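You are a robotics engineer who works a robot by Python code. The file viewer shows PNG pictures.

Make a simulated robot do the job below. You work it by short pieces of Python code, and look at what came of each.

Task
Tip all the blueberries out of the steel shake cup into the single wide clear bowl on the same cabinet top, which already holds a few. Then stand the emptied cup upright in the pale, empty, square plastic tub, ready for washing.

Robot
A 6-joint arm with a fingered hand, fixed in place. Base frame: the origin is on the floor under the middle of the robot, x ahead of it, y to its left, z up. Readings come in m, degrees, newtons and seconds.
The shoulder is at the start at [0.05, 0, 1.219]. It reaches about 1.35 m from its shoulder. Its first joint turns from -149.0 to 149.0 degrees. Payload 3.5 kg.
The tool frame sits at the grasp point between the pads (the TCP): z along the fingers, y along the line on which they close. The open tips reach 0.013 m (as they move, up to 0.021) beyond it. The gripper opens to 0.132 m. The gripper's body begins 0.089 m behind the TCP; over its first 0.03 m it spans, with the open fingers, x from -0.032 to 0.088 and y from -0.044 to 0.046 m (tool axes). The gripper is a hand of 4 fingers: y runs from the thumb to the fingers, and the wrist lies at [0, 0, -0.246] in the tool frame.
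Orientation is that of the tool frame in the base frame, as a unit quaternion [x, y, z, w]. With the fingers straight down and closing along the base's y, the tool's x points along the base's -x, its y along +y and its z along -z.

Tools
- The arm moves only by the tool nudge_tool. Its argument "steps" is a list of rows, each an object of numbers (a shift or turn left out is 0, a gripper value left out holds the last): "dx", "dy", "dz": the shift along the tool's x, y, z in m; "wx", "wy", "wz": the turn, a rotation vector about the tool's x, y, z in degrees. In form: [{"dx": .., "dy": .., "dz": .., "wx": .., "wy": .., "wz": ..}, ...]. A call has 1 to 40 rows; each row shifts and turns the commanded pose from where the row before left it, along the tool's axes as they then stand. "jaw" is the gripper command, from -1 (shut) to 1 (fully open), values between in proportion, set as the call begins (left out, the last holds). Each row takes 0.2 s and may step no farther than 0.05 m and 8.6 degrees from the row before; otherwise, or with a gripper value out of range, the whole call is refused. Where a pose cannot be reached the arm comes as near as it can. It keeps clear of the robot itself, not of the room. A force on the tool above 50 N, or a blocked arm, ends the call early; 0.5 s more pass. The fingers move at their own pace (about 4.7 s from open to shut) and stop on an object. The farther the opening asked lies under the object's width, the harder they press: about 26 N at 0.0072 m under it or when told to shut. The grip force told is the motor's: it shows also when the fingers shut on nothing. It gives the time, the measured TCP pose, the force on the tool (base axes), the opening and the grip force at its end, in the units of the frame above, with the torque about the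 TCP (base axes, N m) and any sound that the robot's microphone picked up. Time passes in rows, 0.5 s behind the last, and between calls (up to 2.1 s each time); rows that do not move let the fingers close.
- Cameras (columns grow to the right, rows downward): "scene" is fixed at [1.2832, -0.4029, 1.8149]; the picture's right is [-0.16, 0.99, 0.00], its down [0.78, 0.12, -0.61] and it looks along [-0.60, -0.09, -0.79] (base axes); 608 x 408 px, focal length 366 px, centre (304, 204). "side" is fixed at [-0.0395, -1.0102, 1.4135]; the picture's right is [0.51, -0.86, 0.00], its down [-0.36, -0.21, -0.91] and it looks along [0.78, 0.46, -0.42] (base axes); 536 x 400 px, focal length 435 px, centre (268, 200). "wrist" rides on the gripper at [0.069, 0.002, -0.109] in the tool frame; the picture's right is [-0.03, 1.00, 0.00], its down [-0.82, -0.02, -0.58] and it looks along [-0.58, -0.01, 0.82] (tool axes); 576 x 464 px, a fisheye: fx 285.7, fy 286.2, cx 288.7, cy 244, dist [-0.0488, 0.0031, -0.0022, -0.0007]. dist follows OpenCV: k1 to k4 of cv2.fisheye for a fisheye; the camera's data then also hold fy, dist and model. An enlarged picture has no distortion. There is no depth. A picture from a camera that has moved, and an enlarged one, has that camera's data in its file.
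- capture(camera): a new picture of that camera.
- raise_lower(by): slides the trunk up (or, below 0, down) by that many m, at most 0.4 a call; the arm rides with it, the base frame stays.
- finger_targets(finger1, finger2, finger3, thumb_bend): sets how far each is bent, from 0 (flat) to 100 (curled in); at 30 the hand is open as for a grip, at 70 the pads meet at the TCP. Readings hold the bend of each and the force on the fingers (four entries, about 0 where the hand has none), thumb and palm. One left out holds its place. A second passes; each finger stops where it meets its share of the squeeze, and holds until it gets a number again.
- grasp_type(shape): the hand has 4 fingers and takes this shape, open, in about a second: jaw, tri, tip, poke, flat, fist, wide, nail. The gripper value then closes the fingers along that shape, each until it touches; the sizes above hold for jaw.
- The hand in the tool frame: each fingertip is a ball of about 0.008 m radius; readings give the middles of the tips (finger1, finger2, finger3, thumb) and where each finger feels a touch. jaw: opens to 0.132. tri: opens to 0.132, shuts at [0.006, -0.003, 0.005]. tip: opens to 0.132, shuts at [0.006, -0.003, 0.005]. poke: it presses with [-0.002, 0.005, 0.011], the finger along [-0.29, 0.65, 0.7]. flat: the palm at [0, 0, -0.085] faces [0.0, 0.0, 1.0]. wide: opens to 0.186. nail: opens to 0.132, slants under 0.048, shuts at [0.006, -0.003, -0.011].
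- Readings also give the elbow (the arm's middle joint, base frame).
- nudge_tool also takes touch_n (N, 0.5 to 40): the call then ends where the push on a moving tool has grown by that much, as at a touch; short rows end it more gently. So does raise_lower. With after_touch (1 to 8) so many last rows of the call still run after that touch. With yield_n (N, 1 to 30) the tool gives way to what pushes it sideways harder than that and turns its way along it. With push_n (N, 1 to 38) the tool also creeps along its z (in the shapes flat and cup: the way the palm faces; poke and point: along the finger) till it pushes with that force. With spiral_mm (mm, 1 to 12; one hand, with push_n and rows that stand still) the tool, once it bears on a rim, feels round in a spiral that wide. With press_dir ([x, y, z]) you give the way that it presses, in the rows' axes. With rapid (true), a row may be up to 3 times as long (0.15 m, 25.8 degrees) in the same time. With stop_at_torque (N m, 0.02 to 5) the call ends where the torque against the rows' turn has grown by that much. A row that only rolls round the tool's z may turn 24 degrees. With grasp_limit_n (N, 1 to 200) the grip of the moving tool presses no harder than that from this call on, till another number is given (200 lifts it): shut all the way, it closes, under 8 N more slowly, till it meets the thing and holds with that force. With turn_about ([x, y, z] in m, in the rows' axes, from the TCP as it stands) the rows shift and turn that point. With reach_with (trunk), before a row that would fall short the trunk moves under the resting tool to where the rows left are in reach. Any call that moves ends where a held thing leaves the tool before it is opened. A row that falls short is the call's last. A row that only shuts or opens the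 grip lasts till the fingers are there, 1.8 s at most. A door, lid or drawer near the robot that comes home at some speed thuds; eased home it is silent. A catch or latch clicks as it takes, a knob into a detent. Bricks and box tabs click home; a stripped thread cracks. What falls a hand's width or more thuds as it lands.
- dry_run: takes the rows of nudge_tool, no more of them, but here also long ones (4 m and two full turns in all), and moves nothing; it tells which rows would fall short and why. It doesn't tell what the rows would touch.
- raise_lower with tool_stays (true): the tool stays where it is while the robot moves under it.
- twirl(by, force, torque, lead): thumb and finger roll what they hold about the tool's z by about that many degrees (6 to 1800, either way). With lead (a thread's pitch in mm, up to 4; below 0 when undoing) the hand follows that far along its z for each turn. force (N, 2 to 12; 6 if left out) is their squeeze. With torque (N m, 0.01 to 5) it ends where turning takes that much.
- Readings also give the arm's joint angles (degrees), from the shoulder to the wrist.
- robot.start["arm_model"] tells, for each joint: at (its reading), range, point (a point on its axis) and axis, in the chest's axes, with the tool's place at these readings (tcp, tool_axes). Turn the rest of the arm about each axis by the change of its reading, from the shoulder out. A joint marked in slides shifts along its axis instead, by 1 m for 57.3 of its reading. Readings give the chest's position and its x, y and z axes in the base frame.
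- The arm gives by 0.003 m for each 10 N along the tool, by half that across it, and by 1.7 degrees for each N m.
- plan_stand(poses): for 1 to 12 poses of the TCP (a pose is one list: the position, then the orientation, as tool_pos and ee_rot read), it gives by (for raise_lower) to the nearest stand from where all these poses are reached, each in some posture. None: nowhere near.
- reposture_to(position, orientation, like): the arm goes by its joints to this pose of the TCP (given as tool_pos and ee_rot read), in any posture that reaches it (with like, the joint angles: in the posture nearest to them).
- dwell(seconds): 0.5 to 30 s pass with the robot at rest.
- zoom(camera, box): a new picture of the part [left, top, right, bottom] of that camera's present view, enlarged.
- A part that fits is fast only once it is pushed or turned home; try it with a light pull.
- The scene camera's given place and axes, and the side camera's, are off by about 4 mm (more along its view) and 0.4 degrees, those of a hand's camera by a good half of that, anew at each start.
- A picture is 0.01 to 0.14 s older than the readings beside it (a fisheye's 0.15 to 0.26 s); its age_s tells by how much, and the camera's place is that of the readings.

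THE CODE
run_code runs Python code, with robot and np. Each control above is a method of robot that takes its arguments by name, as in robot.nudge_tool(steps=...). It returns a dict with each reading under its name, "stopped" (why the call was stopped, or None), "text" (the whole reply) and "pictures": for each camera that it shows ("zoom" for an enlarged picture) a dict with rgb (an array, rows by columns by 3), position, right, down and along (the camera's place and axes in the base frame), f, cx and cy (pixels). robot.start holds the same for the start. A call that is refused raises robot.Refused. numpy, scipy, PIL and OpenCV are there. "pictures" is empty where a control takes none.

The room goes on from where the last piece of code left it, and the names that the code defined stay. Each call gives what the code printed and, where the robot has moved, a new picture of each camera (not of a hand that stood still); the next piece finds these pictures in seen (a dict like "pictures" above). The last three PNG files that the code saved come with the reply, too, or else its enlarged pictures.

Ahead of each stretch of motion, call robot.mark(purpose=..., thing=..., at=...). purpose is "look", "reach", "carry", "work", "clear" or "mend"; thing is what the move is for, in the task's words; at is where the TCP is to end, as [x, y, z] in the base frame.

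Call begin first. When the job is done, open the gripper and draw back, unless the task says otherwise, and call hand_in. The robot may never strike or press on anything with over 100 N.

Request:
begin()

```text
The code runs in /workdir/runs/start0.
time_s: 0.0
tool_pos: [0.9516, -0.1572, 0.9727]
ee_rot: [0.0, 1.0, 0.001, 0.0]
force: [0.3, 0.2, -0.5]
wrist_torque: [-0.04, -0.01, 0.0]
gripper_width: 0.1319
gripper_force: 0.1
shape: jaw
bend: [30.0, 30.0, 30.0, 30.0]
finger forces: [0.1, 0.1, 0.1, 0.1, 0.1, 0.0]
fingertips: [[0.0177, 0.0742, 0.005], [-0.0188, 0.0738, 0.0055], [-0.0176, -0.0742, 0.0051], [0.0178, -0.0731, 0.0051]]
joint angles: [9.9, 0.0, 11.1, 13.9, 0.0, -90.0, -99.9]
elbow: [0.8498, -0.14, 1.2187]
trunk travel left (down, up): [-0.884, 0.086]
chest position: [-0.0001, -0.0006, 1.2195]
chest axes: [[1.0, 0.0, 0.0], [0.0, 1.0, 0.0], [0.0, 0.0, 1.0]]
at 0 s; pictures: scene, wrist, side
```

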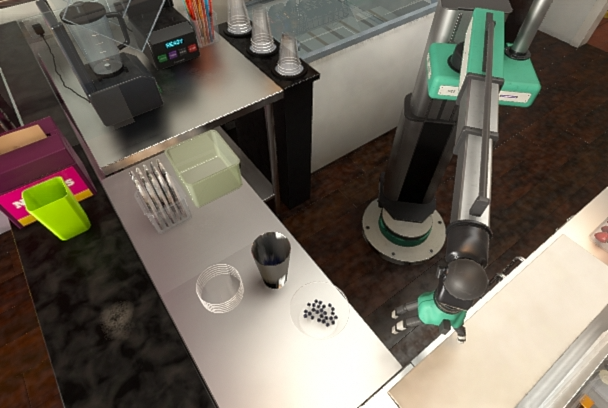

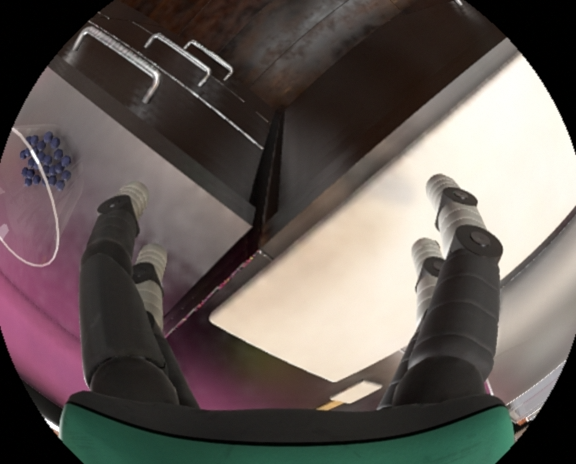

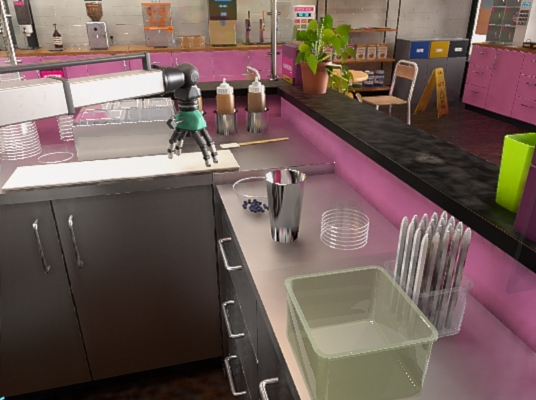

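```python
import json
s=robot.start
print({k:v for k,v in s.items() if k not in ('pictures',)})
for c,p in s['pictures'].items(): print(c,{k:v for k,v in p.items() if k!='rgb'})
z1=robot.zoom(camera='scene',box=[230,215,370,355])
z2=robot.zoom(camera='side',box=[220,155,330,255])
z3=robot.zoom(camera='scene',box=[120,110,260,250])
for z in (z1,z2,z3):
    p=z['pictures']['zoom']; print({k:v for k,v in p.items() if k!='rgb'}, p['rgb'].shape)
```

```text
{'stopped': None, 'text': 'time_s: 0.0\ntool_pos: [0.9516, -0.1572, 0.9727]\nee_rot: [0.0, 1.0, 0.001, 0.0]\nforce: [0.3, 0.2, -0.5]\nwrist_torque: [-0.04, -0.01, 0.0]\ngripper_width: 0.1319\ngripper_force: 0.1\nshape: jaw\nbend: [30.0, 30.0, 30.0, 30.0]\nfinger forces: [0.1, 0.1, 0.1, 0.1, 0.1, 0.0]\nfingertips: [[0.0177, 0.0742, 0.005], [-0.0188, 0.0738, 0.0055], [-0.0176, -0.0742, 0.0051], [0.0178, -0.0731, 0.0051]]\njoint angles: [9.9, 0.0, 11.1, 13.9, 0.0, -90.0, -99.9]\nelbow: [0.8498, -0.14, 1.2187]\ntrunk travel left (down, up): [-0.884, 0.086]\nchest position: [-0.0001, -0.0006, 1.2195]\nchest axes: [[1.0, 0.0, 0.0], [0.0, 1.0, 0.0], [0.0, 0.0, 1.0]]', 'time_s': 0.0, 'tool_pos': [0.9516, -0.1572, 0.9727], 'ee_rot': [0.0, 1.0, 0.001, 0.0], 'force': [0.3, 0.2, -0.5], 'wrist_torque': [-0.04, -0.01, 0.0], 'gripper_width': 0.1319, 'gripper_force': 0.1, 'shape': 'jaw', 'bend': [30.0, 30.0, 30.0, 30.0], 'finger forces': [0.1, 0.1, 0.1, 0.1, 0.1, 0.0], 'fingertips': [[0.0177, 0.0742, 0.005], [-0.0188, 0.0738, 0.0055], [-0.0176, -0.0742, 0.0051], [0.0178, -0.0731, 0.0051]], 'joint angles': [9.9, 0.0, 11.1, 13.9, 0.0, -90.0, -99.9], 'elbow': [0.8498, -0.14, 1.2187], 'trunk travel left (down, up)': [-0.884, 0.086], 'chest position': [-0.0001, -0.0006, 1.2195], 'chest axes': [[1.0, 0.0, 0.0], [0.0, 1.0, 0.0], [0.0, 0.0, 1.0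]], 'arm_model': {'at': [9.91, 0.01, 11.08, 13.86, -0.01, -90.0, -99.91], 'range': [[-147.0, 147.0], [0.0, 0.0], [0.0, 18.0], [0.0, 18.0], [-164.0, 164.0], [-115.0, 115.0], [-172.0, 172.0]], 'point': [[0.05, 0.0, -0.11], [0.05, 0.0, 0.0], [0.5951, -0.0952, 0.0], [0.8531, -0.1403, 0.0], [0.8531, -0.1403, 0.0], [0.9516, -0.1575, 0.0], [0.9516, -0.1575, -0.065]], 'axis': [[0.0, 0.0, -1.0], [0.0, 0.0, 0.0], [0.9851, -0.172, 0.0], [0.9851, -0.172, 0.0], [0.9851, -0.172, 0.0], [-0.172, -0.9851, 0.0001], [-0.0001, -0.0001, -1.0]], 'slides': [False, False, True, True, False, False, False], 'tcp': [0.9516, -0.1575, -0.2463], 'tool_axes': [[-1.0, 0.0, 0.0001], [0.0, 1.0, -0.0001], [-0.0001, -0.0001, -1.0]]}}
scene {'position': array([ 1.2832, -0.4029,  1.8149]), 'right': array([-0.1556,  0.9878,  0.    ]), 'down': array([ 0.7828,  0.1233, -0.61  ]), 'along': array([-0.6025, -0.0949, -0.7924]), 'f': 366.5, 'cx': 304.0, 'cy': 204.0, 'age_s': 0.037}
wrist {'position': array([ 0.8842, -0.1549,  1.0816]), 'right': array([ 0.0264,  0.9997, -0.0012]), 'down': array([ 0.8164, -0.0209,  0.5771]), 'along': array([ 0.577 , -0.0163, -0.8167]), 'f': 285.7, 'cx': 288.7, 'cy': 244.0, 'fy': 286.2, 'dist': array([-0.0488,  0.0031, -0.0022, -0.0007]), 'model': 'fisheye', 'age_s': 0.237}
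side {'position': array([-0.0395, -1.0102,  1.4135]), 'right': array([ 0.5053, -0.863 ,  0.    ]), 'down': array([-0.3594, -0.2104, -0.9091]), 'along': array([ 0.7845,  0.4594, -0.4165]), 'f': 434.6, 'cx': 268.0, 'cy': 200.0, 'age_s': 0.049}
{'position': array([ 1.2832, -0.4029,  1.8149]), 'right': array([-0.1556,  0.9878,  0.    ]), 'down': array([ 0.7828,  0.1233, -0.61  ]), 'along': array([-0.6025, -0.0949, -0.7924]), 'f': 1068.0, 'cx': 315.7, 'cy': -32.1, 'age_s': 0.037} (408, 608, 3)
{'position': array([-0.0395, -1.0102,  1.4135]), 'right': array([ 0.5053, -0.863 ,  0.    ]), 'down': array([-0.3594, -0.2104, -0.9091]), 'along': array([ 0.7845,  0.4594, -0.4165]), 'f': 1738.4, 'cx': 240.0, 'cy': 180.0, 'age_s': 0.049} (400, 536, 3)
{'position': array([ 1.2832, -0.4029,  1.8149]), 'right': array([-0.1556,  0.9878,  0.    ]), 'down': array([ 0.7828,  0.1233, -0.61  ]), 'along': array([-0.6025, -0.0949, -0.7924]), 'f': 1068.0, 'cx': 636.2, 'cy': 273.9, 'age_s': 0.037} (408, 608, 3)
at 0 s; pictures: 002_zoom.png, 003_zoom.png, 004_zoom.png
```

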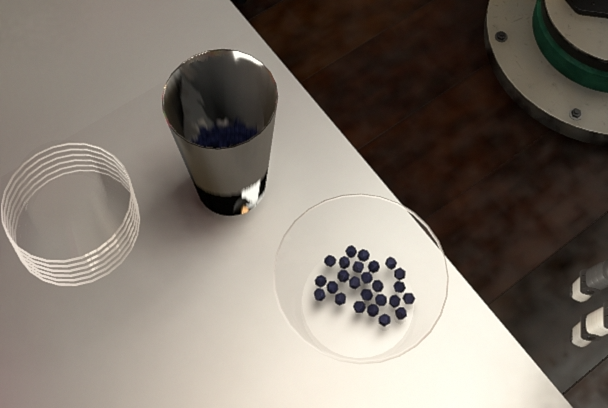

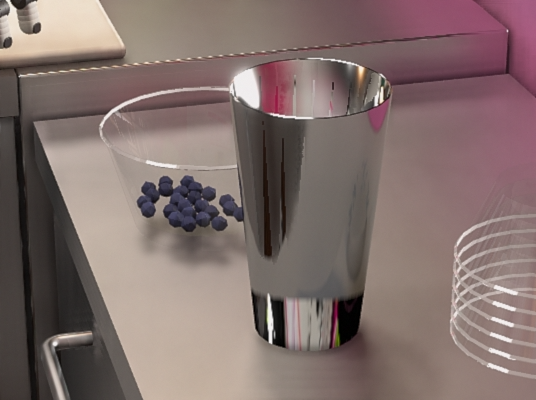

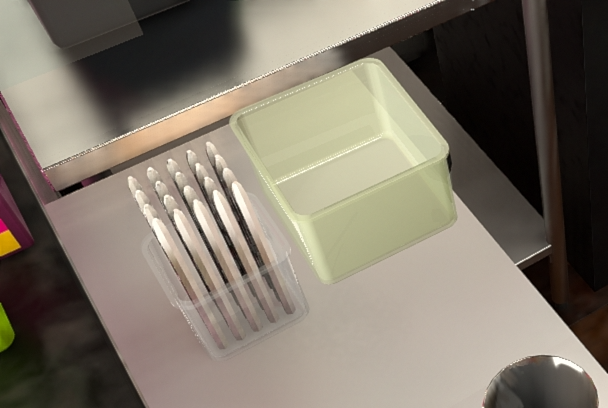

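```python
from PIL import Image
Z={}
def zm(name,cam,box):
    z=robot.zoom(camera=cam,box=box); p=z['pictures']['zoom']; Z[name]=p
    print(name,{k:v for k,v in p.items() if k in('f','cx','cy')}); return p
Z['s1']=z1['pictures']['zoom'];Z['d1']=z2['pictures']['zoom'];Z['s2']=z3['pictures']['zoom']
zm('scup','scene',[236,225,306,295]);zm('sbowl','scene',[285,275,355,345]);zm('dtub','side',[270,250,470,400])
```

```text
scup {'f': 2136.1, 'cx': 496.3, 'cy': -122.4}
sbowl {'f': 2136.1, 'cx': 210.7, 'cy': -413.8}
dtub {'f': 1159.0, 'cx': -4.0, 'cy': -133.3}
at 0 s; pictures: 005_zoom.png, 006_zoom.png, 007_zoom.png
```

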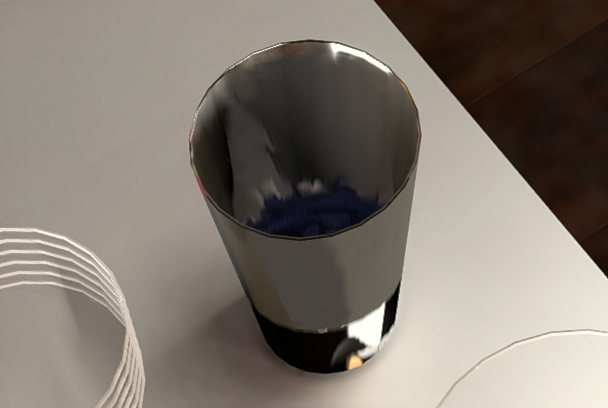

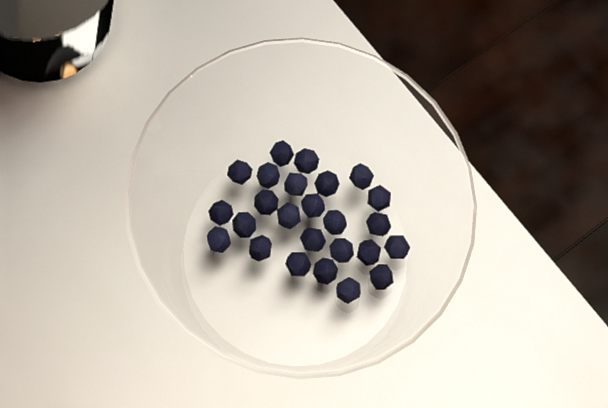

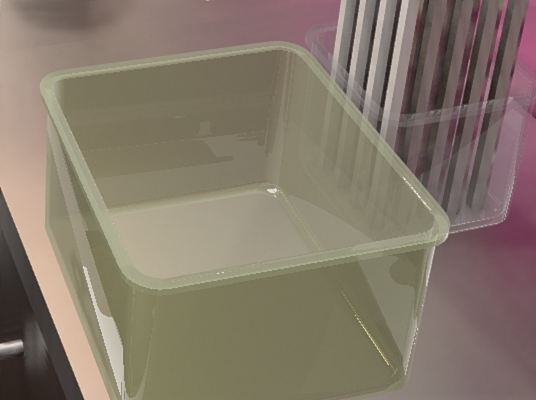

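```python
from scipy.optimize import least_squares
from scipy.spatial.transform import Rotation as Rot
import cv2
def ray(p,u,v):
    if p.get('model')=='fisheye':
        K=np.array([[p['f'],0,p['cx']],[0,p['fy'],p['cy']],[0,0,1.]])
        x,y=cv2.fisheye.undistortPoints(np.array([[[u,v]]],float),K,np.array(p['dist'],float))[0,0]
    else: x,y=(u-p['cx'])/p['f'],(v-p['cy'])/p['f']
    d=p['along']+x*p['right']+y*p['down']; return np.array(p['position']),d/np.linalg.norm(d)
def proj(p,X):
    X=np.atleast_2d(X)-p['position']; x,y,z=X@p['right'],X@p['down'],X@p['along']
    if p.get('model')=='fisheye':
        r=np.hypot(x,y); th=np.arctan2(r,z); k=p['dist']; td=th*(1+k[0]*th**2+k[1]*th**4+k[2]*th**6+k[3]*th**8)
        return np.c_[p['cx']+p['f']*td*x/r,p['cy']+p['fy']*td*y/r]
    return np.c_[p['cx']+p['f']*x/z,p['cy']+p['f']*y/z]
def onz(p,u,v,z):
    o,d=ray(p,u,v); return o+d*(z-o[2])/d[2]
def tri(*obs):
    A=np.zeros((3,3));b=np.zeros(3);R=[]
    for p,u,v in obs:
        o,d=ray(p,u,v);M=np.eye(3)-np.outer(d,d);A+=M;b+=M@o;R.append((M,o))
    X=np.linalg.solve(A,b); return X.round(4),[round(float(np.linalg.norm(M@(X-o))),4) for M,o in R]
def fitc(obs,x0):
    def res(x):
        r=[]
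        for p,pts in obs:
            for u,v in pts:
                X=onz(p,u,v,x[2]); r.append(np.hypot(X[0]-x[0],X[1]-x[1])-x[3])
        return r
    s=least_squares(res,x0); return s.x.round(4),np.round(s.fun,4)
print('cup rim',fitc([(Z['scup'],[(190,152),(421,135),(312,40),(300,239),(217,78),(390,68),(382,212),(222,214)]),(Z['d1'],[(230,88),(393,88),(310,58),(310,119),(260,64),(365,109),(258,110)])],[.6,-.6,1.0,.05]))
print('bowl rim',fitc([(Z['sbowl'],[(129,205),(477,210),(302,39),(302,377),(185,77),(400,70),(440,315),(172,322)]),(Z['d1'],[(100,130),(200,88),(190,168),(135,99),(135,158),(235,166)])],[.7,-.4,.9,.08]))
print('cup base',fitc([(Z['scup'],[(325,374),(285,362),(265,337),(365,361),(382,342)]),(Z['d1'],[(305,350),(257,333),(356,333),(275,345),(335,346)])],[.6,-.6,.8,.03]))
print('tub')
for a,b in [((449,152),(45,78)),((303,220),(288,43)),((230,117),(447,236)),((377,58),(137,289))]:
    print(tri((Z['s2'],*a),(Z['dtub'],*b)))
print('berries',tri((Z['sbowl'],305,220),(Z['d1'],190,203)))
sc=robot.start['pictures']['scene'];sd=robot.start['pictures']['side'];wr=robot.start['pictures']['wrist']
print('corner',tri((sc,402,367),(Z['d1'],34,122),(wr,253,227)))
zm('dcup','side',[255,160,320,250]);zm('sA','scene',[90,100,330,340]);zm('dA','side',[300,180,500,350])
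```

```text
cup rim (array([ 0.8322, -0.5536,  1.0256,  0.0495]), array([ 0.0025, -0.003 , -0.0012,  0.0001,  0.002 , -0.0028, -0.0011,
        0.0024,  0.003 , -0.0032, -0.0004,  0.002 ,  0.0017, -0.0045,
        0.0024]))
bowl rim (array([-329.9075,  287.477 ,    0.9088,  438.5525]), array([ 0.0651, -0.05  , -0.0452,  0.0561,  0.008 , -0.0692, -0.0058,
        0.0831, -0.0512,  0.0447, -0.0081, -0.0101, -0.0403,  0.0232]))
cup base (array([ 0.7884, -0.569 ,  0.8394,  0.0646]), array([ 0.0055,  0.0012, -0.0073,  0.0025, -0.0032, -0.0153,  0.0116,
        0.017 , -0.0071, -0.005 ]))
tub
(array([ 0.5136, -0.7263,  0.9794]), [0.003, 0.003])
(array([ 0.6321, -0.8486,  0.9801]), [0.0029, 0.0029])
(array([ 0.4989, -0.9796,  0.9777]), [0.0049, 0.0049])
(array([ 0.378 , -0.8505,  0.978 ]), [0.0023, 0.0023])
berries (array([ 0.9178, -0.4131,  0.8778]), [0.0045, 0.0045])
corner (array([ 1.0184, -0.1958,  0.8594]), [0.0059, 0.0018, 0.0049])
dcup {'f': 1931.6, 'cx': 181.3, 'cy': 177.8}
sA {'f': 623.0, 'cx': 463.8, 'cy': 176.8}
dA {'f': 1022.6, 'cx': -42.6, 'cy': 47.1}
at 0 s; pictures: 008_zoom.png, 009_zoom.png, 010_zoom.png
```

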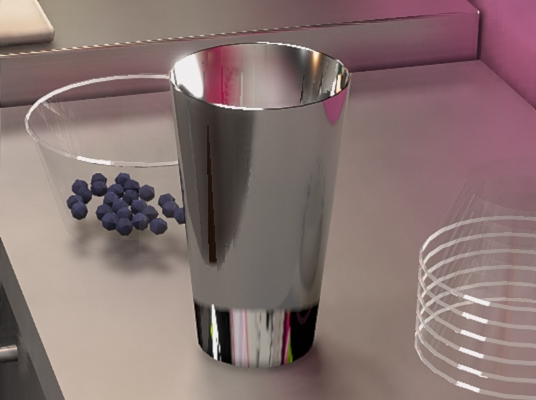

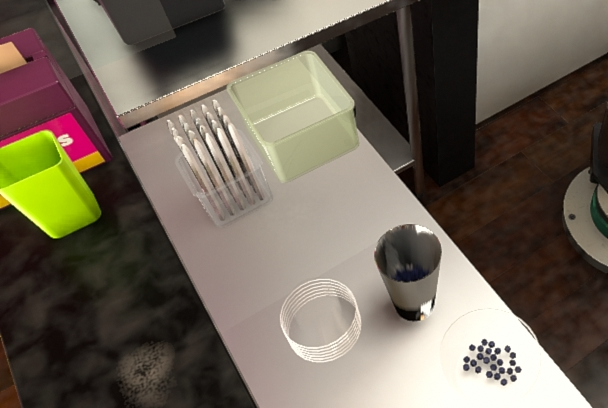

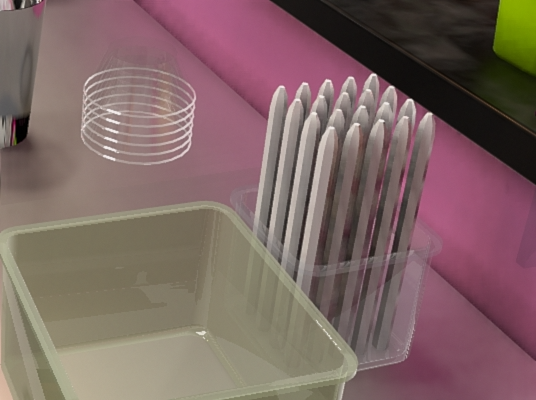

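```python
zm('shand','scene',[385,280,475,350]);zm('dhand','side',[155,110,230,175])
R0=Rot.from_quat(s['ee_rot']);tips=np.array(s['tool_pos'])+R0.apply(s['fingertips'])
print(tips)
for n in('shand','dhand'):
    print(proj(Z[n],tips))
    im=Z[n]['rgb'].copy()
    for u,v in proj(Z[n],tips): cv2.circle(im,(int(round(u)),int(round(v))),2,(255,0,0),-1)
    Image.fromarray(im).resize((im.shape[1]*2,im.shape[0]*2),Image.LANCZOS).save(n+'.png')
zm('wbowl','wrist',[0,100,130,280]);Image.fromarray(Z['wbowl']['rgb']).save('wbowl.png')
```

```text
shand {'f': 2136.1, 'cx': -430.4, 'cy': -443.0}
dhand {'f': 2674.5, 'cx': 732.6, 'cy': 553.8}
[[ 0.9339     -0.08299015  0.96784841]
 [ 0.9704     -0.08338915  0.96734761]
 [ 0.9692     -0.23138965  0.96745161]
 [ 0.9338     -0.23028965  0.96745381]]
[[498.91296604 266.39484513]
 [507.42057655 359.04140847]
 [121.7616169  296.39385528]
 [124.49830757 210.21741755]]
[[132.97358266 281.95006176]
 [181.00733438 263.53583401]
 [407.19121816 311.60075024]
 [361.8782929  332.0949388 ]]
wbowl {'f': 242.5, 'cx': 519.7, 'cy': 519.7}
at 0 s; pictures: shand.png, dhand.png, wbowl.png
```

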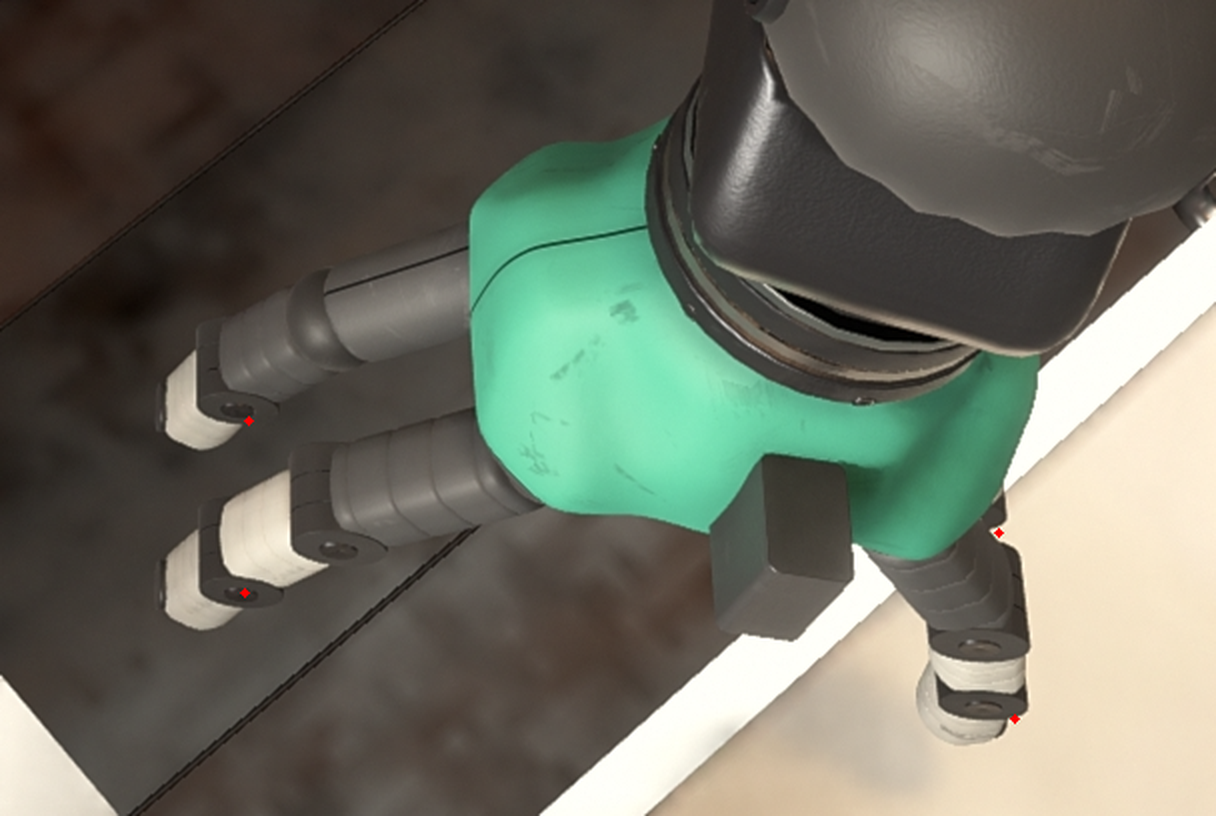

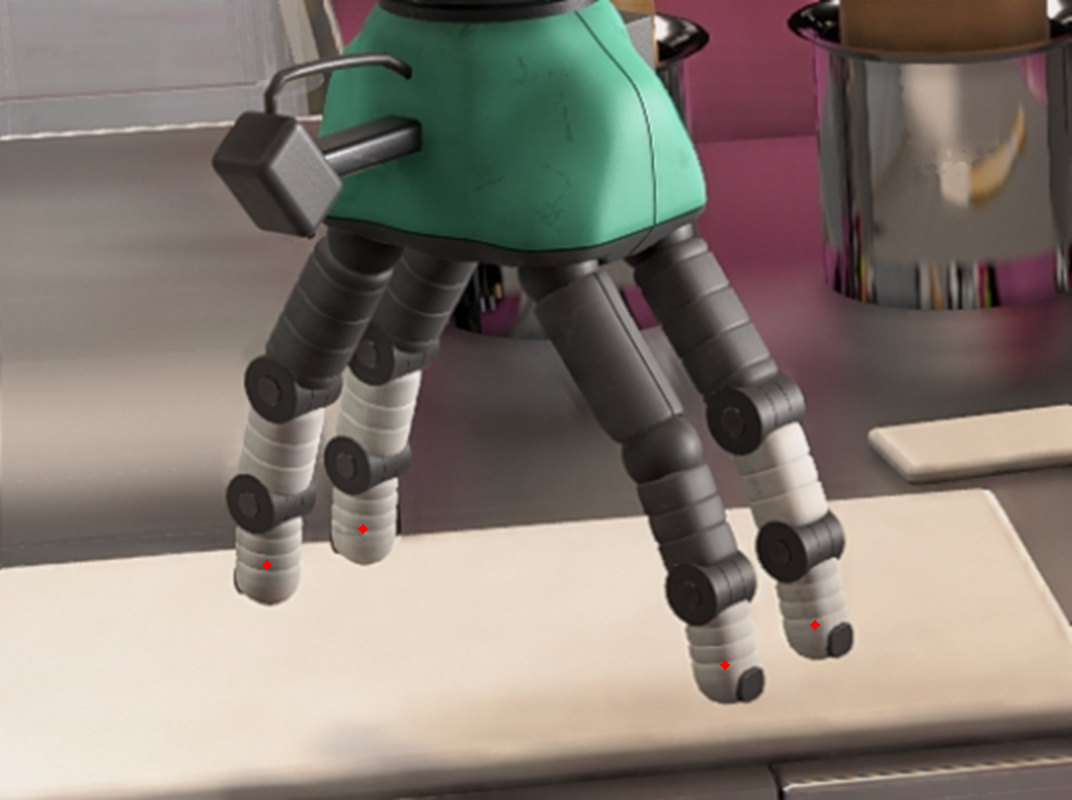

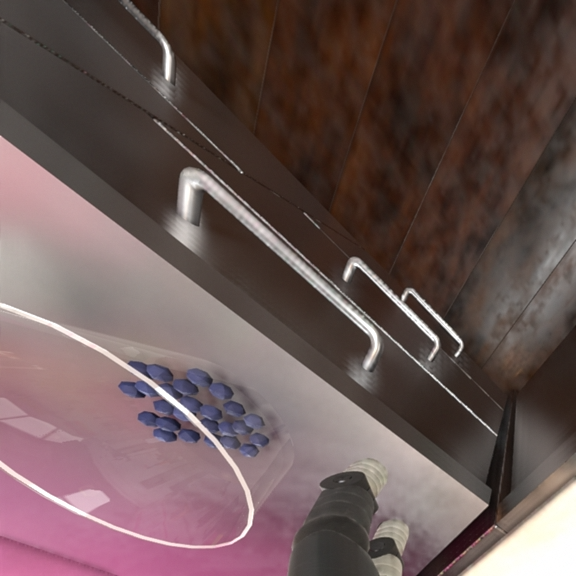

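```python
def corr(p,x):
    q=dict(p);R=Rot.from_rotvec(np.radians(x[3:6]))
    q['position']=np.array(p['position'])+x[:3]
    for k in('right','down','along'): q[k]=R.apply(np.array(p[k]))
    return q
known_s=[(Z['shand'],478.5,351.5,tips[1]),(Z['shand'],97,292,tips[2]),(Z['shand'],98,204,tips[3])]
known_d=[(Z['dhand'],134,288,tips[0]),(Z['dhand'],182,268.5,tips[1]),(Z['dhand'],409,316,tips[2]),(Z['dhand'],363,337,tips[3])]
pairs=[((Z['s2'],*a),(Z['dtub'],*b)) for a,b in [((449,152),(45,78)),((303,220),(288,43)),((230,117),(447,236)),((377,58),(137,289))]]
cupS=[(190,152),(421,135),(312,40),(300,239),(217,78),(390,68),(382,212),(222,214)]
cupD=[(170,78),(351,76),(260,42),(260,110),(200,51),(320,53),(320,99),(200,100)]
bowlS=[(129,205),(477,210),(302,39),(302,377),(185,77),(400,70),(440,315),(172,322)]
bowlD=[(26,122),(130,76),(130,166),(62,90),(62,153),(168,77),(175,163)]
def res(x):
    a,b=x[:6],x[6:12];r=list(a[:3]/.004)+list(a[3:]/.4)+list(b[:3]/.004)+list(b[3:]/.4)
    for kn,c in((known_s,a),(known_d,b)):
        for p,u,v,X in kn: r+=list((proj(corr(p,c),X)[0]-[u,v])/3)
    for i,(A,B) in enumerate(pairs):
        X=x[20+3*i:23+3*i]
        r+=list((proj(corr(A[0],a),X)[0]-A[1:])/3)+list((proj(corr(B[0],b),X)[0]-B[1:])/6)
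    for C,obs in((x[12:16],((Z['scup'],a,cupS),(Z['dcup'],b,cupD))),(x[16:20],((Z['sbowl'],a,bowlS),(Z['dcup'],b,bowlD)))):
        for p,c,pts in obs:
            q=corr(p,c)
            for u,v in pts:
                X=onz(q,u,v,C[2]);r.append((np.hypot(*(X[:2]-C[:2]))-C[3])/.001)
    return np.array(r)
x0=np.r_[np.zeros(12),.83,-.55,1.02,.05,.92,-.41,.93,.08,np.ravel([tri(*p)[0] for p in pairs])]
S=least_squares(res,x0);x=S.x;print(x[:12].round(4),'\ncup',x[12:16].round(4),'\nbowl',x[16:20].round(4),'\n',x[20:].reshape(4,3).round(4),S.cost)
CS,CD=x[:6],x[6:12]
cs=lambda n:corr(Z[n] if isinstance(n,str) else n,CS);cd=lambda n:corr(Z[n] if isinstance(n,str) else n,CD)
cup=x[12:16].copy();bowl=x[16:20].copy();tubc=x[20:].reshape(4,3).copy()
def r2(y):
    r=[]
    for p,pts in((cs('scup'),[(325,374),(285,362),(265,337),(365,361),(382,342)]),(cd('dcup'),[(255,368),(199,346),(311,347),(220,361),(290,362)])):
        for u,v in pts: r.append(np.hypot(*(onz(p,u,v,y[0])[:2]-cup[:2]))-y[1])
    return r
q=least_squares(r2,[.86,.03]);print('base',q.x,q.fun.round(4))
print('corner',tri((cs(sc),402,367),(cd('d1'),34,122),(wr,253,227)))
print('berries',tri((cs('sbowl'),305,220),(cd('d1'),190,203),(wr,46,161)))
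zt=q.x[0]
print('front edge',[onz(cs('s1'),u,v,zt).round(3) for u,v in[(232,0),(573,407)]],[onz(cd(sd),u,v,zt).round(3) for u,v in[(217,186),(298,399)]])
print('back edge',[onz(cs('sA'),u,v,zt).round(3) for u,v in[(120,137),(258,407)]])
print('lids',fitc([(cs('s1'),[(2,208),(133,195),(75,143),(62,260),(25,160),(120,165)]),(cd('dA'),[(84,90),(196,90),(140,67),(140,113)])],[.92,-.65,.92,.055]))
print('straw tops',tri((cs('s2'),236,182),(cd('dA'),281,86)),tri((cs('s2'),209,142),(cd('dA'),330,127)),tri((cs('s2'),131,177),(cd('dA'),429,113)),tri((cs('s2'),156,219),(cd('dA'),372,74)))
print('tub floor', tri((cs('s2'),328,280),(cd('dtub'),273,190)))
print('tub bottom corners',[onz(cs('s2'),u,v,zt).round(3) for u,v in[(328,282),(456,219),(385,133)]])
print(tubc.mean(0))
```

```text
[-3.000e-04  2.900e-03  5.000e-04  4.219e-01 -1.074e-01 -7.740e-02
 -5.000e-04  8.000e-04  1.000e-04  2.615e-01  8.170e-02 -9.180e-02] 
cup [ 0.8344 -0.5467  1.0243  0.0493] 
bowl [ 0.9345 -0.4092  0.933   0.0743] 
 [[ 0.5163 -0.719   0.9765]
 [ 0.6338 -0.8421  0.9765]
 [ 0.5    -0.9737  0.9731]
 [ 0.3802 -0.8436  0.9735]] 11.361559204707993
base [0.85795575 0.03289264] [ 0.0002  0.0002 -0.0002 -0.0002 -0.0011  0.0002  0.0012  0.0001  0.
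 -0.0005]
corner (array([ 1.0195, -0.1913,  0.8612]), [0.0003, 0.0004, 0.0006])
berries (array([ 0.9204, -0.4053,  0.8762]), [0.0016, 0.0014, 0.0012])
front edge [array([ 0.617, -0.591,  0.858]), array([ 0.993, -0.215,  0.858])] [array([ 1.022, -0.191,  0.858]), array([ 0.397, -0.805,  0.858])]
back edge [array([ 0.569, -1.209,  0.858]), array([ 1.039, -0.745,  0.858])]
lids (array([ 0.9004, -0.6826,  0.9173,  0.0577]), array([-0.0007,  0.0028, -0.0004, -0.0004,  0.0011, -0.0008,  0.001 ,
        0.0032, -0.0028, -0.0028]))
straw tops (array([ 0.6702, -0.872 ,  1.0685]), [0.001, 0.001]) (array([ 0.6244, -0.9174,  1.0682]), [0.0008, 0.0008]) (array([ 0.6793, -0.973 ,  1.0679]), [0.0017, 0.0017]) (array([ 0.725 , -0.9269,  1.0683]), [0.0011, 0.0011])
tub floor (array([ 0.6236, -0.8464,  0.86  ]), [0.0012, 0.0012])
tub bottom corners [array([ 0.625, -0.845,  0.858]), array([ 0.512, -0.728,  0.858]), array([ 0.389, -0.851,  0.858])]
[ 0.50756526 -0.84459696  0.97487786]
at 0 s; pictures: none, as the robot has not moved
```

```python
P0=np.array(s['tool_pos'])
def onx(p,u,v,xx):
    o,d=ray(p,u,v); return o+d*(xx-o[0])/d[0]
tl=lambda X:R0.inv().apply(X-P0).round(4)
for nm,xx,pts in(('f1',.9339,[(365,235),(278,388),(268,502),(268,577)]),('th',.9338,[(555,275),(660,455),(710,592),(725,675)]),('f3',.9692,[(660,240),(755,412),(800,546),(818,632)])):
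    print(nm,[tl(onx(cd('dhand'),u/2,v/2,xx)) for u,v in pts])
def ony(p,u,v,yy):
    o,d=ray(p,u,v); return o+d*(yy-o[1])/d[1]
print('cam',[tl(ony(cd('dhand'),u/2,v/2,-.155)) for u,v in[(277,172),(310,237),(213,163),(270,75)]])
print('box',[tl(ony(cs('shand'),u/2,v/2,yy)) for u,v,yy in[(770,570,-.168),(850,580,-.146),(715,620,-.168),(762,456,-.168)]])
print('board corner',tri((cs(sc),389,392),(cd('d1'),127,55),(wr,209,318)))
print('upper table edge', [onz(cs('sA'),u,v,z).round(3) for z in (.9,1.0) for u,v in[(118,114),(395,0)]])
zm('darm','side',[100,50,240,175]);zm('sarm','scene',[380,200,520,350])
```

```text
f1 [array([ 0.0177,  0.0315, -0.0905]), array([ 0.0177,  0.0651, -0.0464]), array([ 0.0177,  0.0724, -0.0151]), array([0.0177, 0.075 , 0.0055])]
th [array([ 0.0178, -0.0279, -0.0887]), array([ 0.0178, -0.0564, -0.048 ]), array([ 0.0178, -0.069 , -0.0153]), array([ 0.0178, -0.072 ,  0.0056])]
f3 [array([-0.0176, -0.0322, -0.0895]), array([-0.0176, -0.0584, -0.0496]), array([-0.0176, -0.0699, -0.0168]), array([-0.0176, -0.074 ,  0.005 ])]
cam [array([ 0.0776,  0.0024, -0.1237]), array([ 0.0686,  0.0024, -0.1061]), array([ 0.0982,  0.0025, -0.1305]), array([ 0.0767,  0.0025, -0.1463])]
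box [array([-0.0569, -0.0105, -0.1451]), array([-0.0462,  0.0114, -0.1189]), array([-0.0554, -0.0106, -0.1154]), array([-0.0379, -0.0105, -0.1454])]
board corner (array([ 1.0909, -0.2354,  0.9078]), [0.0046, 0.0034, 0.0031])
upper table edge [array([ 0.544, -1.207,  0.9  ]), array([ 0.097, -0.743,  0.9  ]), array([ 0.625, -1.119,  1.   ]), array([ 0.226, -0.706,  1.   ])]
darm {'f': 1390.7, 'cx': 581.6, 'cy': 480.0}
sarm {'f': 996.8, 'cx': -93.1, 'cy': 10.9}
at 0 s; pictures: 014_zoom.png, 015_zoom.png
```

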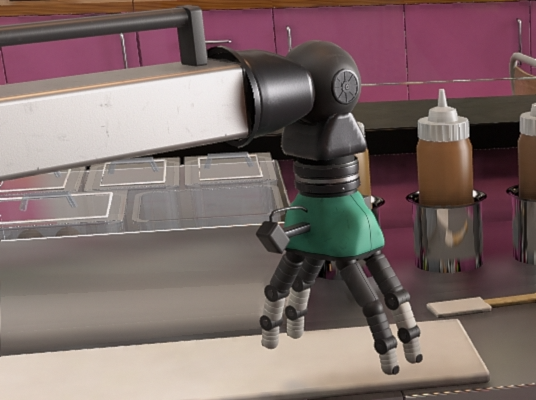

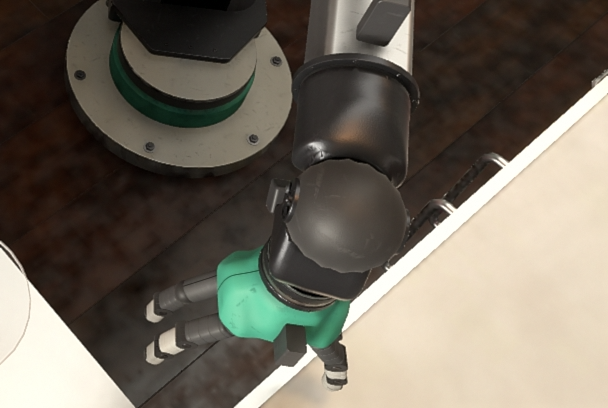

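```python
from scipy.spatial.transform import Slerp
from scipy.interpolate import PchipInterpolator
ZT=0.860
Rz=lambda a:Rot.from_euler('z',a,degrees=True);Ry=lambda a:Rot.from_euler('y',a,degrees=True);Rx=lambda a:Rot.from_euler('x',a,degrees=True)
RT0=(Rz(-9.91)*Ry(90)*Rx(-99.91)).inv()*Rot.from_quat([0,1,0,0])
def fkR(az,j5,j6,j7): return Rz(az)*Rx(j5)*Ry(-j6)*Rx(j7)*RT0
def ik(p,R):
    W=p+R.apply([0,0,-.246]);az=np.degrees(np.arctan2(W[1],W[0]-.05))
    a,b,c=(Rz(-az)*R*RT0.inv()).as_euler('XYX',degrees=True)
    return np.array([-az,np.hypot(W[0]-.05,W[1]),W[2],a,-b,c]).round(3)
def hand(w):
    t=w/2+.008;S=[]
    for sx in(-.018,.018):
        for sy in(-1,1):
            J=np.array([[.03,-.089],[.062,-.049],[max(t-.003,min(t+.009,.071)),-.016],[t,.005]]);rr=[.012,.011,.010,.0085]
            for i in range(3):
                for f in np.linspace(0,1,5):
                    y,z=J[i]*(1-f)+J[i+1]*f;S.append([sx,sy*y,z,rr[i]*(1-f)+rr[i+1]*f])
    for sx in(-.02,0,.02):
        for sy in(-.032,0,.032):
            for z in(-.1,-.12):S.append([sx,sy,z,.016])
    S+=[[0,0,-.16,.04],[0,0,-.195,.048],[0,0,-.246,.05],[.078,.002,-.122,.022],[-.045,0,-.125,.018],[-.045,0,-.138,.018]]
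    return np.array(S)
def segd(P,a,b):
    a,b=np.array(a),np.array(b);t=np.clip((P-a)@(b-a)/((b-a)@(b-a)),0,1);return np.linalg.norm(P-a-t[:,None]*(b-a),axis=1)
def rz(P,c): return np.c_[np.hypot(P[:,0]-c[0],P[:,1]-c[1]),P[:,2]]
tub=tubc.mean(0)
def boxd(P,c,h,top):
    Q=np.abs(Rz(-45).apply(P-[c[0],c[1],0]))[:,:2]-h;return np.linalg.norm(np.maximum(np.c_[Q,P[:,2]-top],0),axis=1)
def clear(P,r,withcup=False):
    d={'bowl':segd(rz(P,bowl),[.052,ZT],[.075,.934]),'top':np.hypot(np.maximum(P[:,2]-ZT,0),np.maximum((1.208-P[:,0]+P[:,1])/1.414,0)),
       'lids':np.linalg.norm(np.maximum(rz(P,[.9,-.683])-[.06,.97],0),axis=1),'straw':boxd(P,[.675,-.922],.048,1.07),
       'tub':segd(np.c_[np.abs(Rz(-44).apply(P-tub))[:,:2].max(1),P[:,2]],[.085,ZT],[.092,.975])-.004,
       'left':np.hypot(np.maximum(P[:,2]-.925,0),np.maximum((.80-P[:,0]-P[:,1])/1.414,0))}
    if withcup:d['cup']=segd(rz(P,cup),[.033,ZT],[.0493,1.0243])
    return {k:round(float((v-r).min()),3) for k,v in d.items()}
def hclear(p,R,w,withcup=False):
    H=hand(w);return clear(p+R.apply(H[:,:3]),H[:,3],withcup)
def bez(C,t):
    C=np.array(C,float)
    while len(C)>1:C=C[:-1]*(1-t)+C[1:]*t
    return C[0]
def ease(n,a=.25):
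    t=(np.arange(n)+.5)/n;v=np.minimum(1,np.minimum(t,1-t)/a);return np.cumsum(v)/v.sum()
def rows(poses,start):
    p,R=start;out=[]
    for q,Q in poses:
        d=R.inv().apply(q-p);w=np.degrees((R.inv()*Q).as_rotvec())
        out.append(dict(zip(('dx','dy','dz','wx','wy','wz'),map(float,np.r_[d,w]))));p,R=q,Q
    return out
azof=lambda p:np.degrees(np.arctan2(p[1],p[0]-.05))
PITCH=25
G=np.array([cup[0],cup[1],.988]);RG=fkR(azof(G),0,-PITCH,90);print(RG.as_matrix().round(3),ik(G,RG))
PRE=G-RG.apply([0,0,.085])
reach=[]
for t in ease(34,.2):
    p=bez([P0,P0+[-.04,-.08,.06],PRE-RG.apply([0,0,.07]),PRE],t)
    reach.append((p,fkR(azof(p),0,-90+(90-PITCH)*t,-99.91+189.91*t)))
for p,R in reach[::3]:print(p.round(3),ik(p,R),hclear(p,R,.132,True))
rw=rows(reach,(P0,R0));print(max(np.linalg.norm([r['wx'],r['wy'],r['wz']]) for r in rw))
print(robot.dry_run(steps=rw)['text'])
a=np.linspace(0,2*np.pi,48,endpoint=False)
def cuppts(G,RG):
    return np.vstack([RG.inv().apply(np.c_[cup[0]+(.033+.0163*f)*np.cos(a),cup[1]+(.033+.0163*f)*np.sin(a),0*a+ZT+f*(cup[2]-ZT)]-G) for f in np.linspace(0,1,24)])
CP=cuppts(G,RG)
dirv=lambda az:np.array([np.cos(np.radians(az)),np.sin(np.radians(az)),0])
def pourpose(th,back,z,psi,paz):
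    a0=azof(G)+psi;lip=RG.inv().apply(cup[:3]+cup[3]*dirv(a0)-G)
    R=Rot.from_rotvec(np.radians(th)*dirv(paz+90))*Rz(paz-a0)*RG
    L=np.array([bowl[0],bowl[1],z])-back*dirv(paz)
    return L-R.apply(lip),R
for psi,paz in((90,54),(70,45),(60,40)):
    print(psi)
    for th,b,z in((50,.035,.99),(65,.032,.972),(80,.03,.958),(90,.03,.95),(105,.028,.943),(120,.022,.943)):
        p,R=pourpose(th,b,z,psi,paz);print(th,p.round(3),ik(p,R),hclear(p,R,.09),clear(p+R.apply(CP),0))
```

```text
[[ 0.347 -0.572  0.744]
 [-0.242 -0.82  -0.518]
 [ 0.906  0.    -0.423]] [ 34.877   0.733   1.092   0.    -25.     90.   ]
[ 0.951 -0.158  0.973] [  9.934   0.914   1.219   0.    -89.824 -99.397] {'bowl': 0.1, 'top': 0.1, 'lids': 0.384, 'straw': 0.665, 'tub': 0.627, 'left': 0.035, 'cup': 0.276}
[ 0.946 -0.168  0.98 ] [ 10.648   0.899   1.226   0.    -87.189 -91.698] {'bowl': 0.092, 'top': 0.108, 'lids': 0.373, 'straw': 0.653, 'tub': 0.611, 'left': 0.041, 'cup': 0.264}
[ 0.929 -0.196  0.994] [ 12.578   0.863   1.238  -0.    -81.392 -74.76 ] {'bowl': 0.078, 'top': 0.122, 'lids': 0.345, 'straw': 0.621, 'tub': 0.574, 'left': 0.056, 'cup': 0.231}
[ 0.901 -0.237  1.009] [ 15.554   0.817   1.246   0.    -74.224 -53.818] {'bowl': 0.079, 'top': 0.133, 'lids': 0.32, 'straw': 0.577, 'tub': 0.527, 'left': 0.081, 'cup': 0.194}
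[ 0.87  -0.283  1.021] [ 19.024   0.771   1.248  -0.    -67.057 -32.877] {'bowl': 0.093, 'top': 0.139, 'lids': 0.307, 'straw': 0.542, 'tub': 0.475, 'left': 0.128, 'cup': 0.173}
[ 0.837 -0.33   1.03 ] [ 22.767   0.73    1.243   0.    -59.889 -11.935] {'bowl': 0.108, 'top': 0.139, 'lids': 0.272, 'straw': 0.5, 'tub': 0.435, 'left': 0.196, 'cup': 0.146}
[ 0.807 -0.378  1.035] [ 26.499   0.697   1.231   0.    -52.722   9.006] {'bowl': 0.111, 'top': 0.134, 'lids': 0.215, 'straw': 0.449, 'tub': 0.388, 'left': 0.25, 'cup': 0.076}
[ 0.783 -0.421  1.037] [ 29.896   0.673   1.213  -0.    -45.554  29.947] {'bowl': 0.1, 'top': 0.126, 'lids': 0.183, 'straw': 0.376, 'tub': 0.338, 'left': 0.269, 'cup': 0.044}
[ 0.767 -0.459  1.036] [ 32.621   0.658   1.189   0.    -38.386  50.889] {'bowl': 0.093, 'top': 0.12, 'lids': 0.169, 'straw': 0.324, 'tub': 0.3, 'left': 0.287, 'cup': 0.042}
[ 0.763 -0.487  1.031] [ 34.346   0.653   1.159   0.    -31.324  71.522] {'bowl': 0.088, 'top': 0.125, 'lids': 0.159, 'straw': 0.296, 'tub': 0.261, 'left': 0.303, 'cup': 0.046}
[ 0.768 -0.5    1.026] [ 34.843   0.655   1.136   0.    -26.581  85.381] {'bowl': 0.081, 'top': 0.134, 'lids': 0.149, 'straw': 0.285, 'tub': 0.25, 'left': 0.307, 'cup': 0.044}
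[ 0.771 -0.503  1.024] [ 34.877   0.656   1.128   0.    -25.     90.   ] {'bowl': 0.08, 'top': 0.137, 'lids': 0.144, 'straw': 0.282, 'tub': 0.25, 'left': 0.306, 'cup': 0.043}
8.462926365464119
would fall short: row 3, 4, 5, 6, 7, 8, 9, 10, 11, 12, 13, 14, 15, 16, 18, 24, 25, 26, 27, 28, 29, 30, 31 (row 3: the arm can't take that pose from this posture; short by 0.006 m and 3.0 degrees; no clear posture reaches the last pose from here; with reach_with the robot looks for a place from which the rows are in reach)
fingertips at the last pose, as now bent (base frame): [[0.739, -0.571, 1.039], [0.727, -0.562, 1.007], [0.811, -0.441, 1.006], [0.824, -0.449, 1.039]]
90
50 [ 0.879 -0.486  1.004] [ 22.646   0.754   1.071 -62.611 -36.194 104.561] {'bowl': 0.009, 'top': 0.081, 'lids': 0.117, 'straw': 0.365, 'tub': 0.367, 'left': 0.222} {'bowl': 0.024, 'top': 0.037, 'lids': 0.05, 'straw': 0.303, 'tub': 0.304, 'left': 0.237}
65 [ 0.884 -0.479  1.001] [ 20.931   0.759   1.045 -73.565 -39.143 100.023] {'bowl': -0.002, 'top': 0.071, 'lids': 0.131, 'straw': 0.383, 'tub': 0.387, 'left': 0.201} {'bowl': 0.022, 'top': 0.057, 'lids': 0.047, 'straw': 0.3, 'tub': 0.3, 'left': 0.23}
80 [ 0.891 -0.469  1.   ] [ 19.514   0.765   1.018 -83.62  -41.328  94.279] {'bowl': -0.006, 'top': 0.068, 'lids': 0.14, 'straw': 0.406, 'tub': 0.411, 'left': 0.167} {'bowl': 0.021, 'top': 0.086, 'lids': 0.049, 'straw': 0.309, 'tub': 0.309, 'left': 0.225}
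90 [ 0.896 -0.463  0.999] [ 18.828   0.767   0.999 -90.    -42.172  90.   ] {'bowl': -0.006, 'top': 0.066, 'lids': 0.139, 'straw': 0.423, 'tub': 0.42, 'left': 0.147} {'bowl': 0.02, 'top': 0.09, 'lids': 0.056, 'straw': 0.319, 'tub': 0.317, 'left': 0.222}
105 [ 0.905 -0.45   1.   ] [ 17.944   0.771   0.973 -99.285 -42.68   83.204] {'bowl': -0.004, 'top': 0.06, 'lids': 0.142, 'straw': 0.426, 'tub': 0.425, 'left': 0.124} {'bowl': 0.025, 'top': 0.083, 'lids': 0.077, 'straw': 0.333, 'tub': 0.334, 'left': 0.212}
120 [ 0.918 -0.432  1.004] [  17.162    0.775    0.952 -108.297  -42.304   76.121] {'bowl': -0.002, 'top': 0.061, 'lids': 0.15, 'straw': 0.436, 'tub': 0.433, 'left': 0.109} {'bowl': 0.038, 'top': 0.083, 'lids': 0.113, 'straw': 0.36, 'tub': 0.365, 'left': 0.191}
70
50 [ 0.868 -0.476  1.004] [ 23.891   0.756   1.13  -39.712 -41.438  81.175] {'bowl': 0.013, 'top': 0.087, 'lids': 0.119, 'straw': 0.367, 'tub': 0.367, 'left': 0.23} {'bowl': 0.024, 'top': 0.037, 'lids': 0.078, 'straw': 0.309, 'tub': 0.301, 'left': 0.238}
65 [ 0.874 -0.47   1.001] [ 21.109   0.771   1.114 -51.385 -47.421  78.097] {'bowl': 0.009, 'top': 0.081, 'lids': 0.131, 'straw': 0.383, 'tub': 0.387, 'left': 0.216} {'bowl': 0.022, 'top': 0.057, 'lids': 0.077, 'straw': 0.306, 'tub': 0.298, 'left': 0.231}
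80 [ 0.882 -0.462  1.   ] [ 18.543   0.788   1.093 -61.721 -53.057  73.013] {'bowl': 0.008, 'top': 0.079, 'lids': 0.145, 'straw': 0.405, 'tub': 0.41, 'left': 0.175} {'bowl': 0.021, 'top': 0.086, 'lids': 0.078, 'straw': 0.312, 'tub': 0.309, 'left': 0.227}
90 [ 0.888 -0.456  0.999] [ 17.076   0.798   1.076 -68.13  -56.318  68.705] {'bowl': 0.009, 'top': 0.073, 'lids': 0.156, 'straw': 0.421, 'tub': 0.421, 'left': 0.15} {'bowl': 0.02, 'top': 0.09, 'lids': 0.082, 'straw': 0.319, 'tub': 0.319, 'left': 0.226}
105 [ 0.899 -0.445  1.   ] [ 15.074   0.814   1.047 -77.372 -60.368  61.275] {'bowl': 0.007, 'top': 0.07, 'lids': 0.166, 'straw': 0.436, 'tub': 0.424, 'left': 0.117} {'bowl': 0.025, 'top': 0.083, 'lids': 0.098, 'straw': 0.336, 'tub': 0.332, 'left': 0.219}
120 [ 0.914 -0.43   1.004] [ 13.305   0.829   1.018 -86.33  -63.198  52.943] {'bowl': 0.009, 'top': 0.074, 'lids': 0.173, 'straw': 0.447, 'tub': 0.436, 'left': 0.083} {'bowl': 0.038, 'top': 0.083, 'lids': 0.126, 'straw': 0.363, 'tub': 0.363, 'left': 0.196}
60
50 [ 0.862 -0.47   1.004] [ 24.535   0.763   1.157 -30.656 -45.998  72.852] {'bowl': 0.018, 'top': 0.09, 'lids': 0.121, 'straw': 0.368, 'tub': 0.367, 'left': 0.232} {'bowl': 0.024, 'top': 0.037, 'lids': 0.094, 'straw': 0.316, 'tub': 0.301, 'left': 0.238}
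65 [ 0.869 -0.464  1.001] [ 21.377   0.785   1.146 -42.716 -53.328  70.815] {'bowl': 0.015, 'top': 0.085, 'lids': 0.131, 'straw': 0.384, 'tub': 0.386, 'left': 0.222} {'bowl': 0.022, 'top': 0.057, 'lids': 0.094, 'straw': 0.312, 'tub': 0.298, 'left': 0.231}
80 [ 0.878 -0.457  1.   ] [ 18.432   0.809   1.128 -53.351 -60.525  66.49 ] {'bowl': 0.016, 'top': 0.083, 'lids': 0.143, 'straw': 0.404, 'tub': 0.409, 'left': 0.18} {'bowl': 0.021, 'top': 0.086, 'lids': 0.094, 'straw': 0.317, 'tub': 0.309, 'left': 0.226}
90 [ 0.884 -0.452  0.999] [ 16.717   0.824   1.111 -59.973 -64.899  62.511] {'bowl': 0.014, 'top': 0.079, 'lids': 0.153, 'straw': 0.419, 'tub': 0.423, 'left': 0.153} {'bowl': 0.02, 'top': 0.09, 'lids': 0.098, 'straw': 0.323, 'tub': 0.318, 'left': 0.224}
105 [ 0.896 -0.442  1.   ] [ 14.382   0.847   1.081 -69.63  -70.609  55.299] {'bowl': 0.012, 'top': 0.075, 'lids': 0.17, 'straw': 0.445, 'tub': 0.428, 'left': 0.116} {'bowl': 0.025, 'top': 0.083, 'lids': 0.111, 'straw': 0.339, 'tub': 0.332, 'left': 0.215}
120 [ 0.912 -0.428  1.004] [ 12.347   0.87    1.048 -79.19  -74.964  46.859] {'bowl': 0.012, 'top': 0.079, 'lids': 0.187, 'straw': 0.456, 'tub': 0.44, 'left': 0.084} {'bowl': 0.038, 'top': 0.083, 'lids': 0.133, 'straw': 0.366, 'tub': 0.363, 'left': 0.194}
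at 0 s; pictures: scene, wrist, side
```

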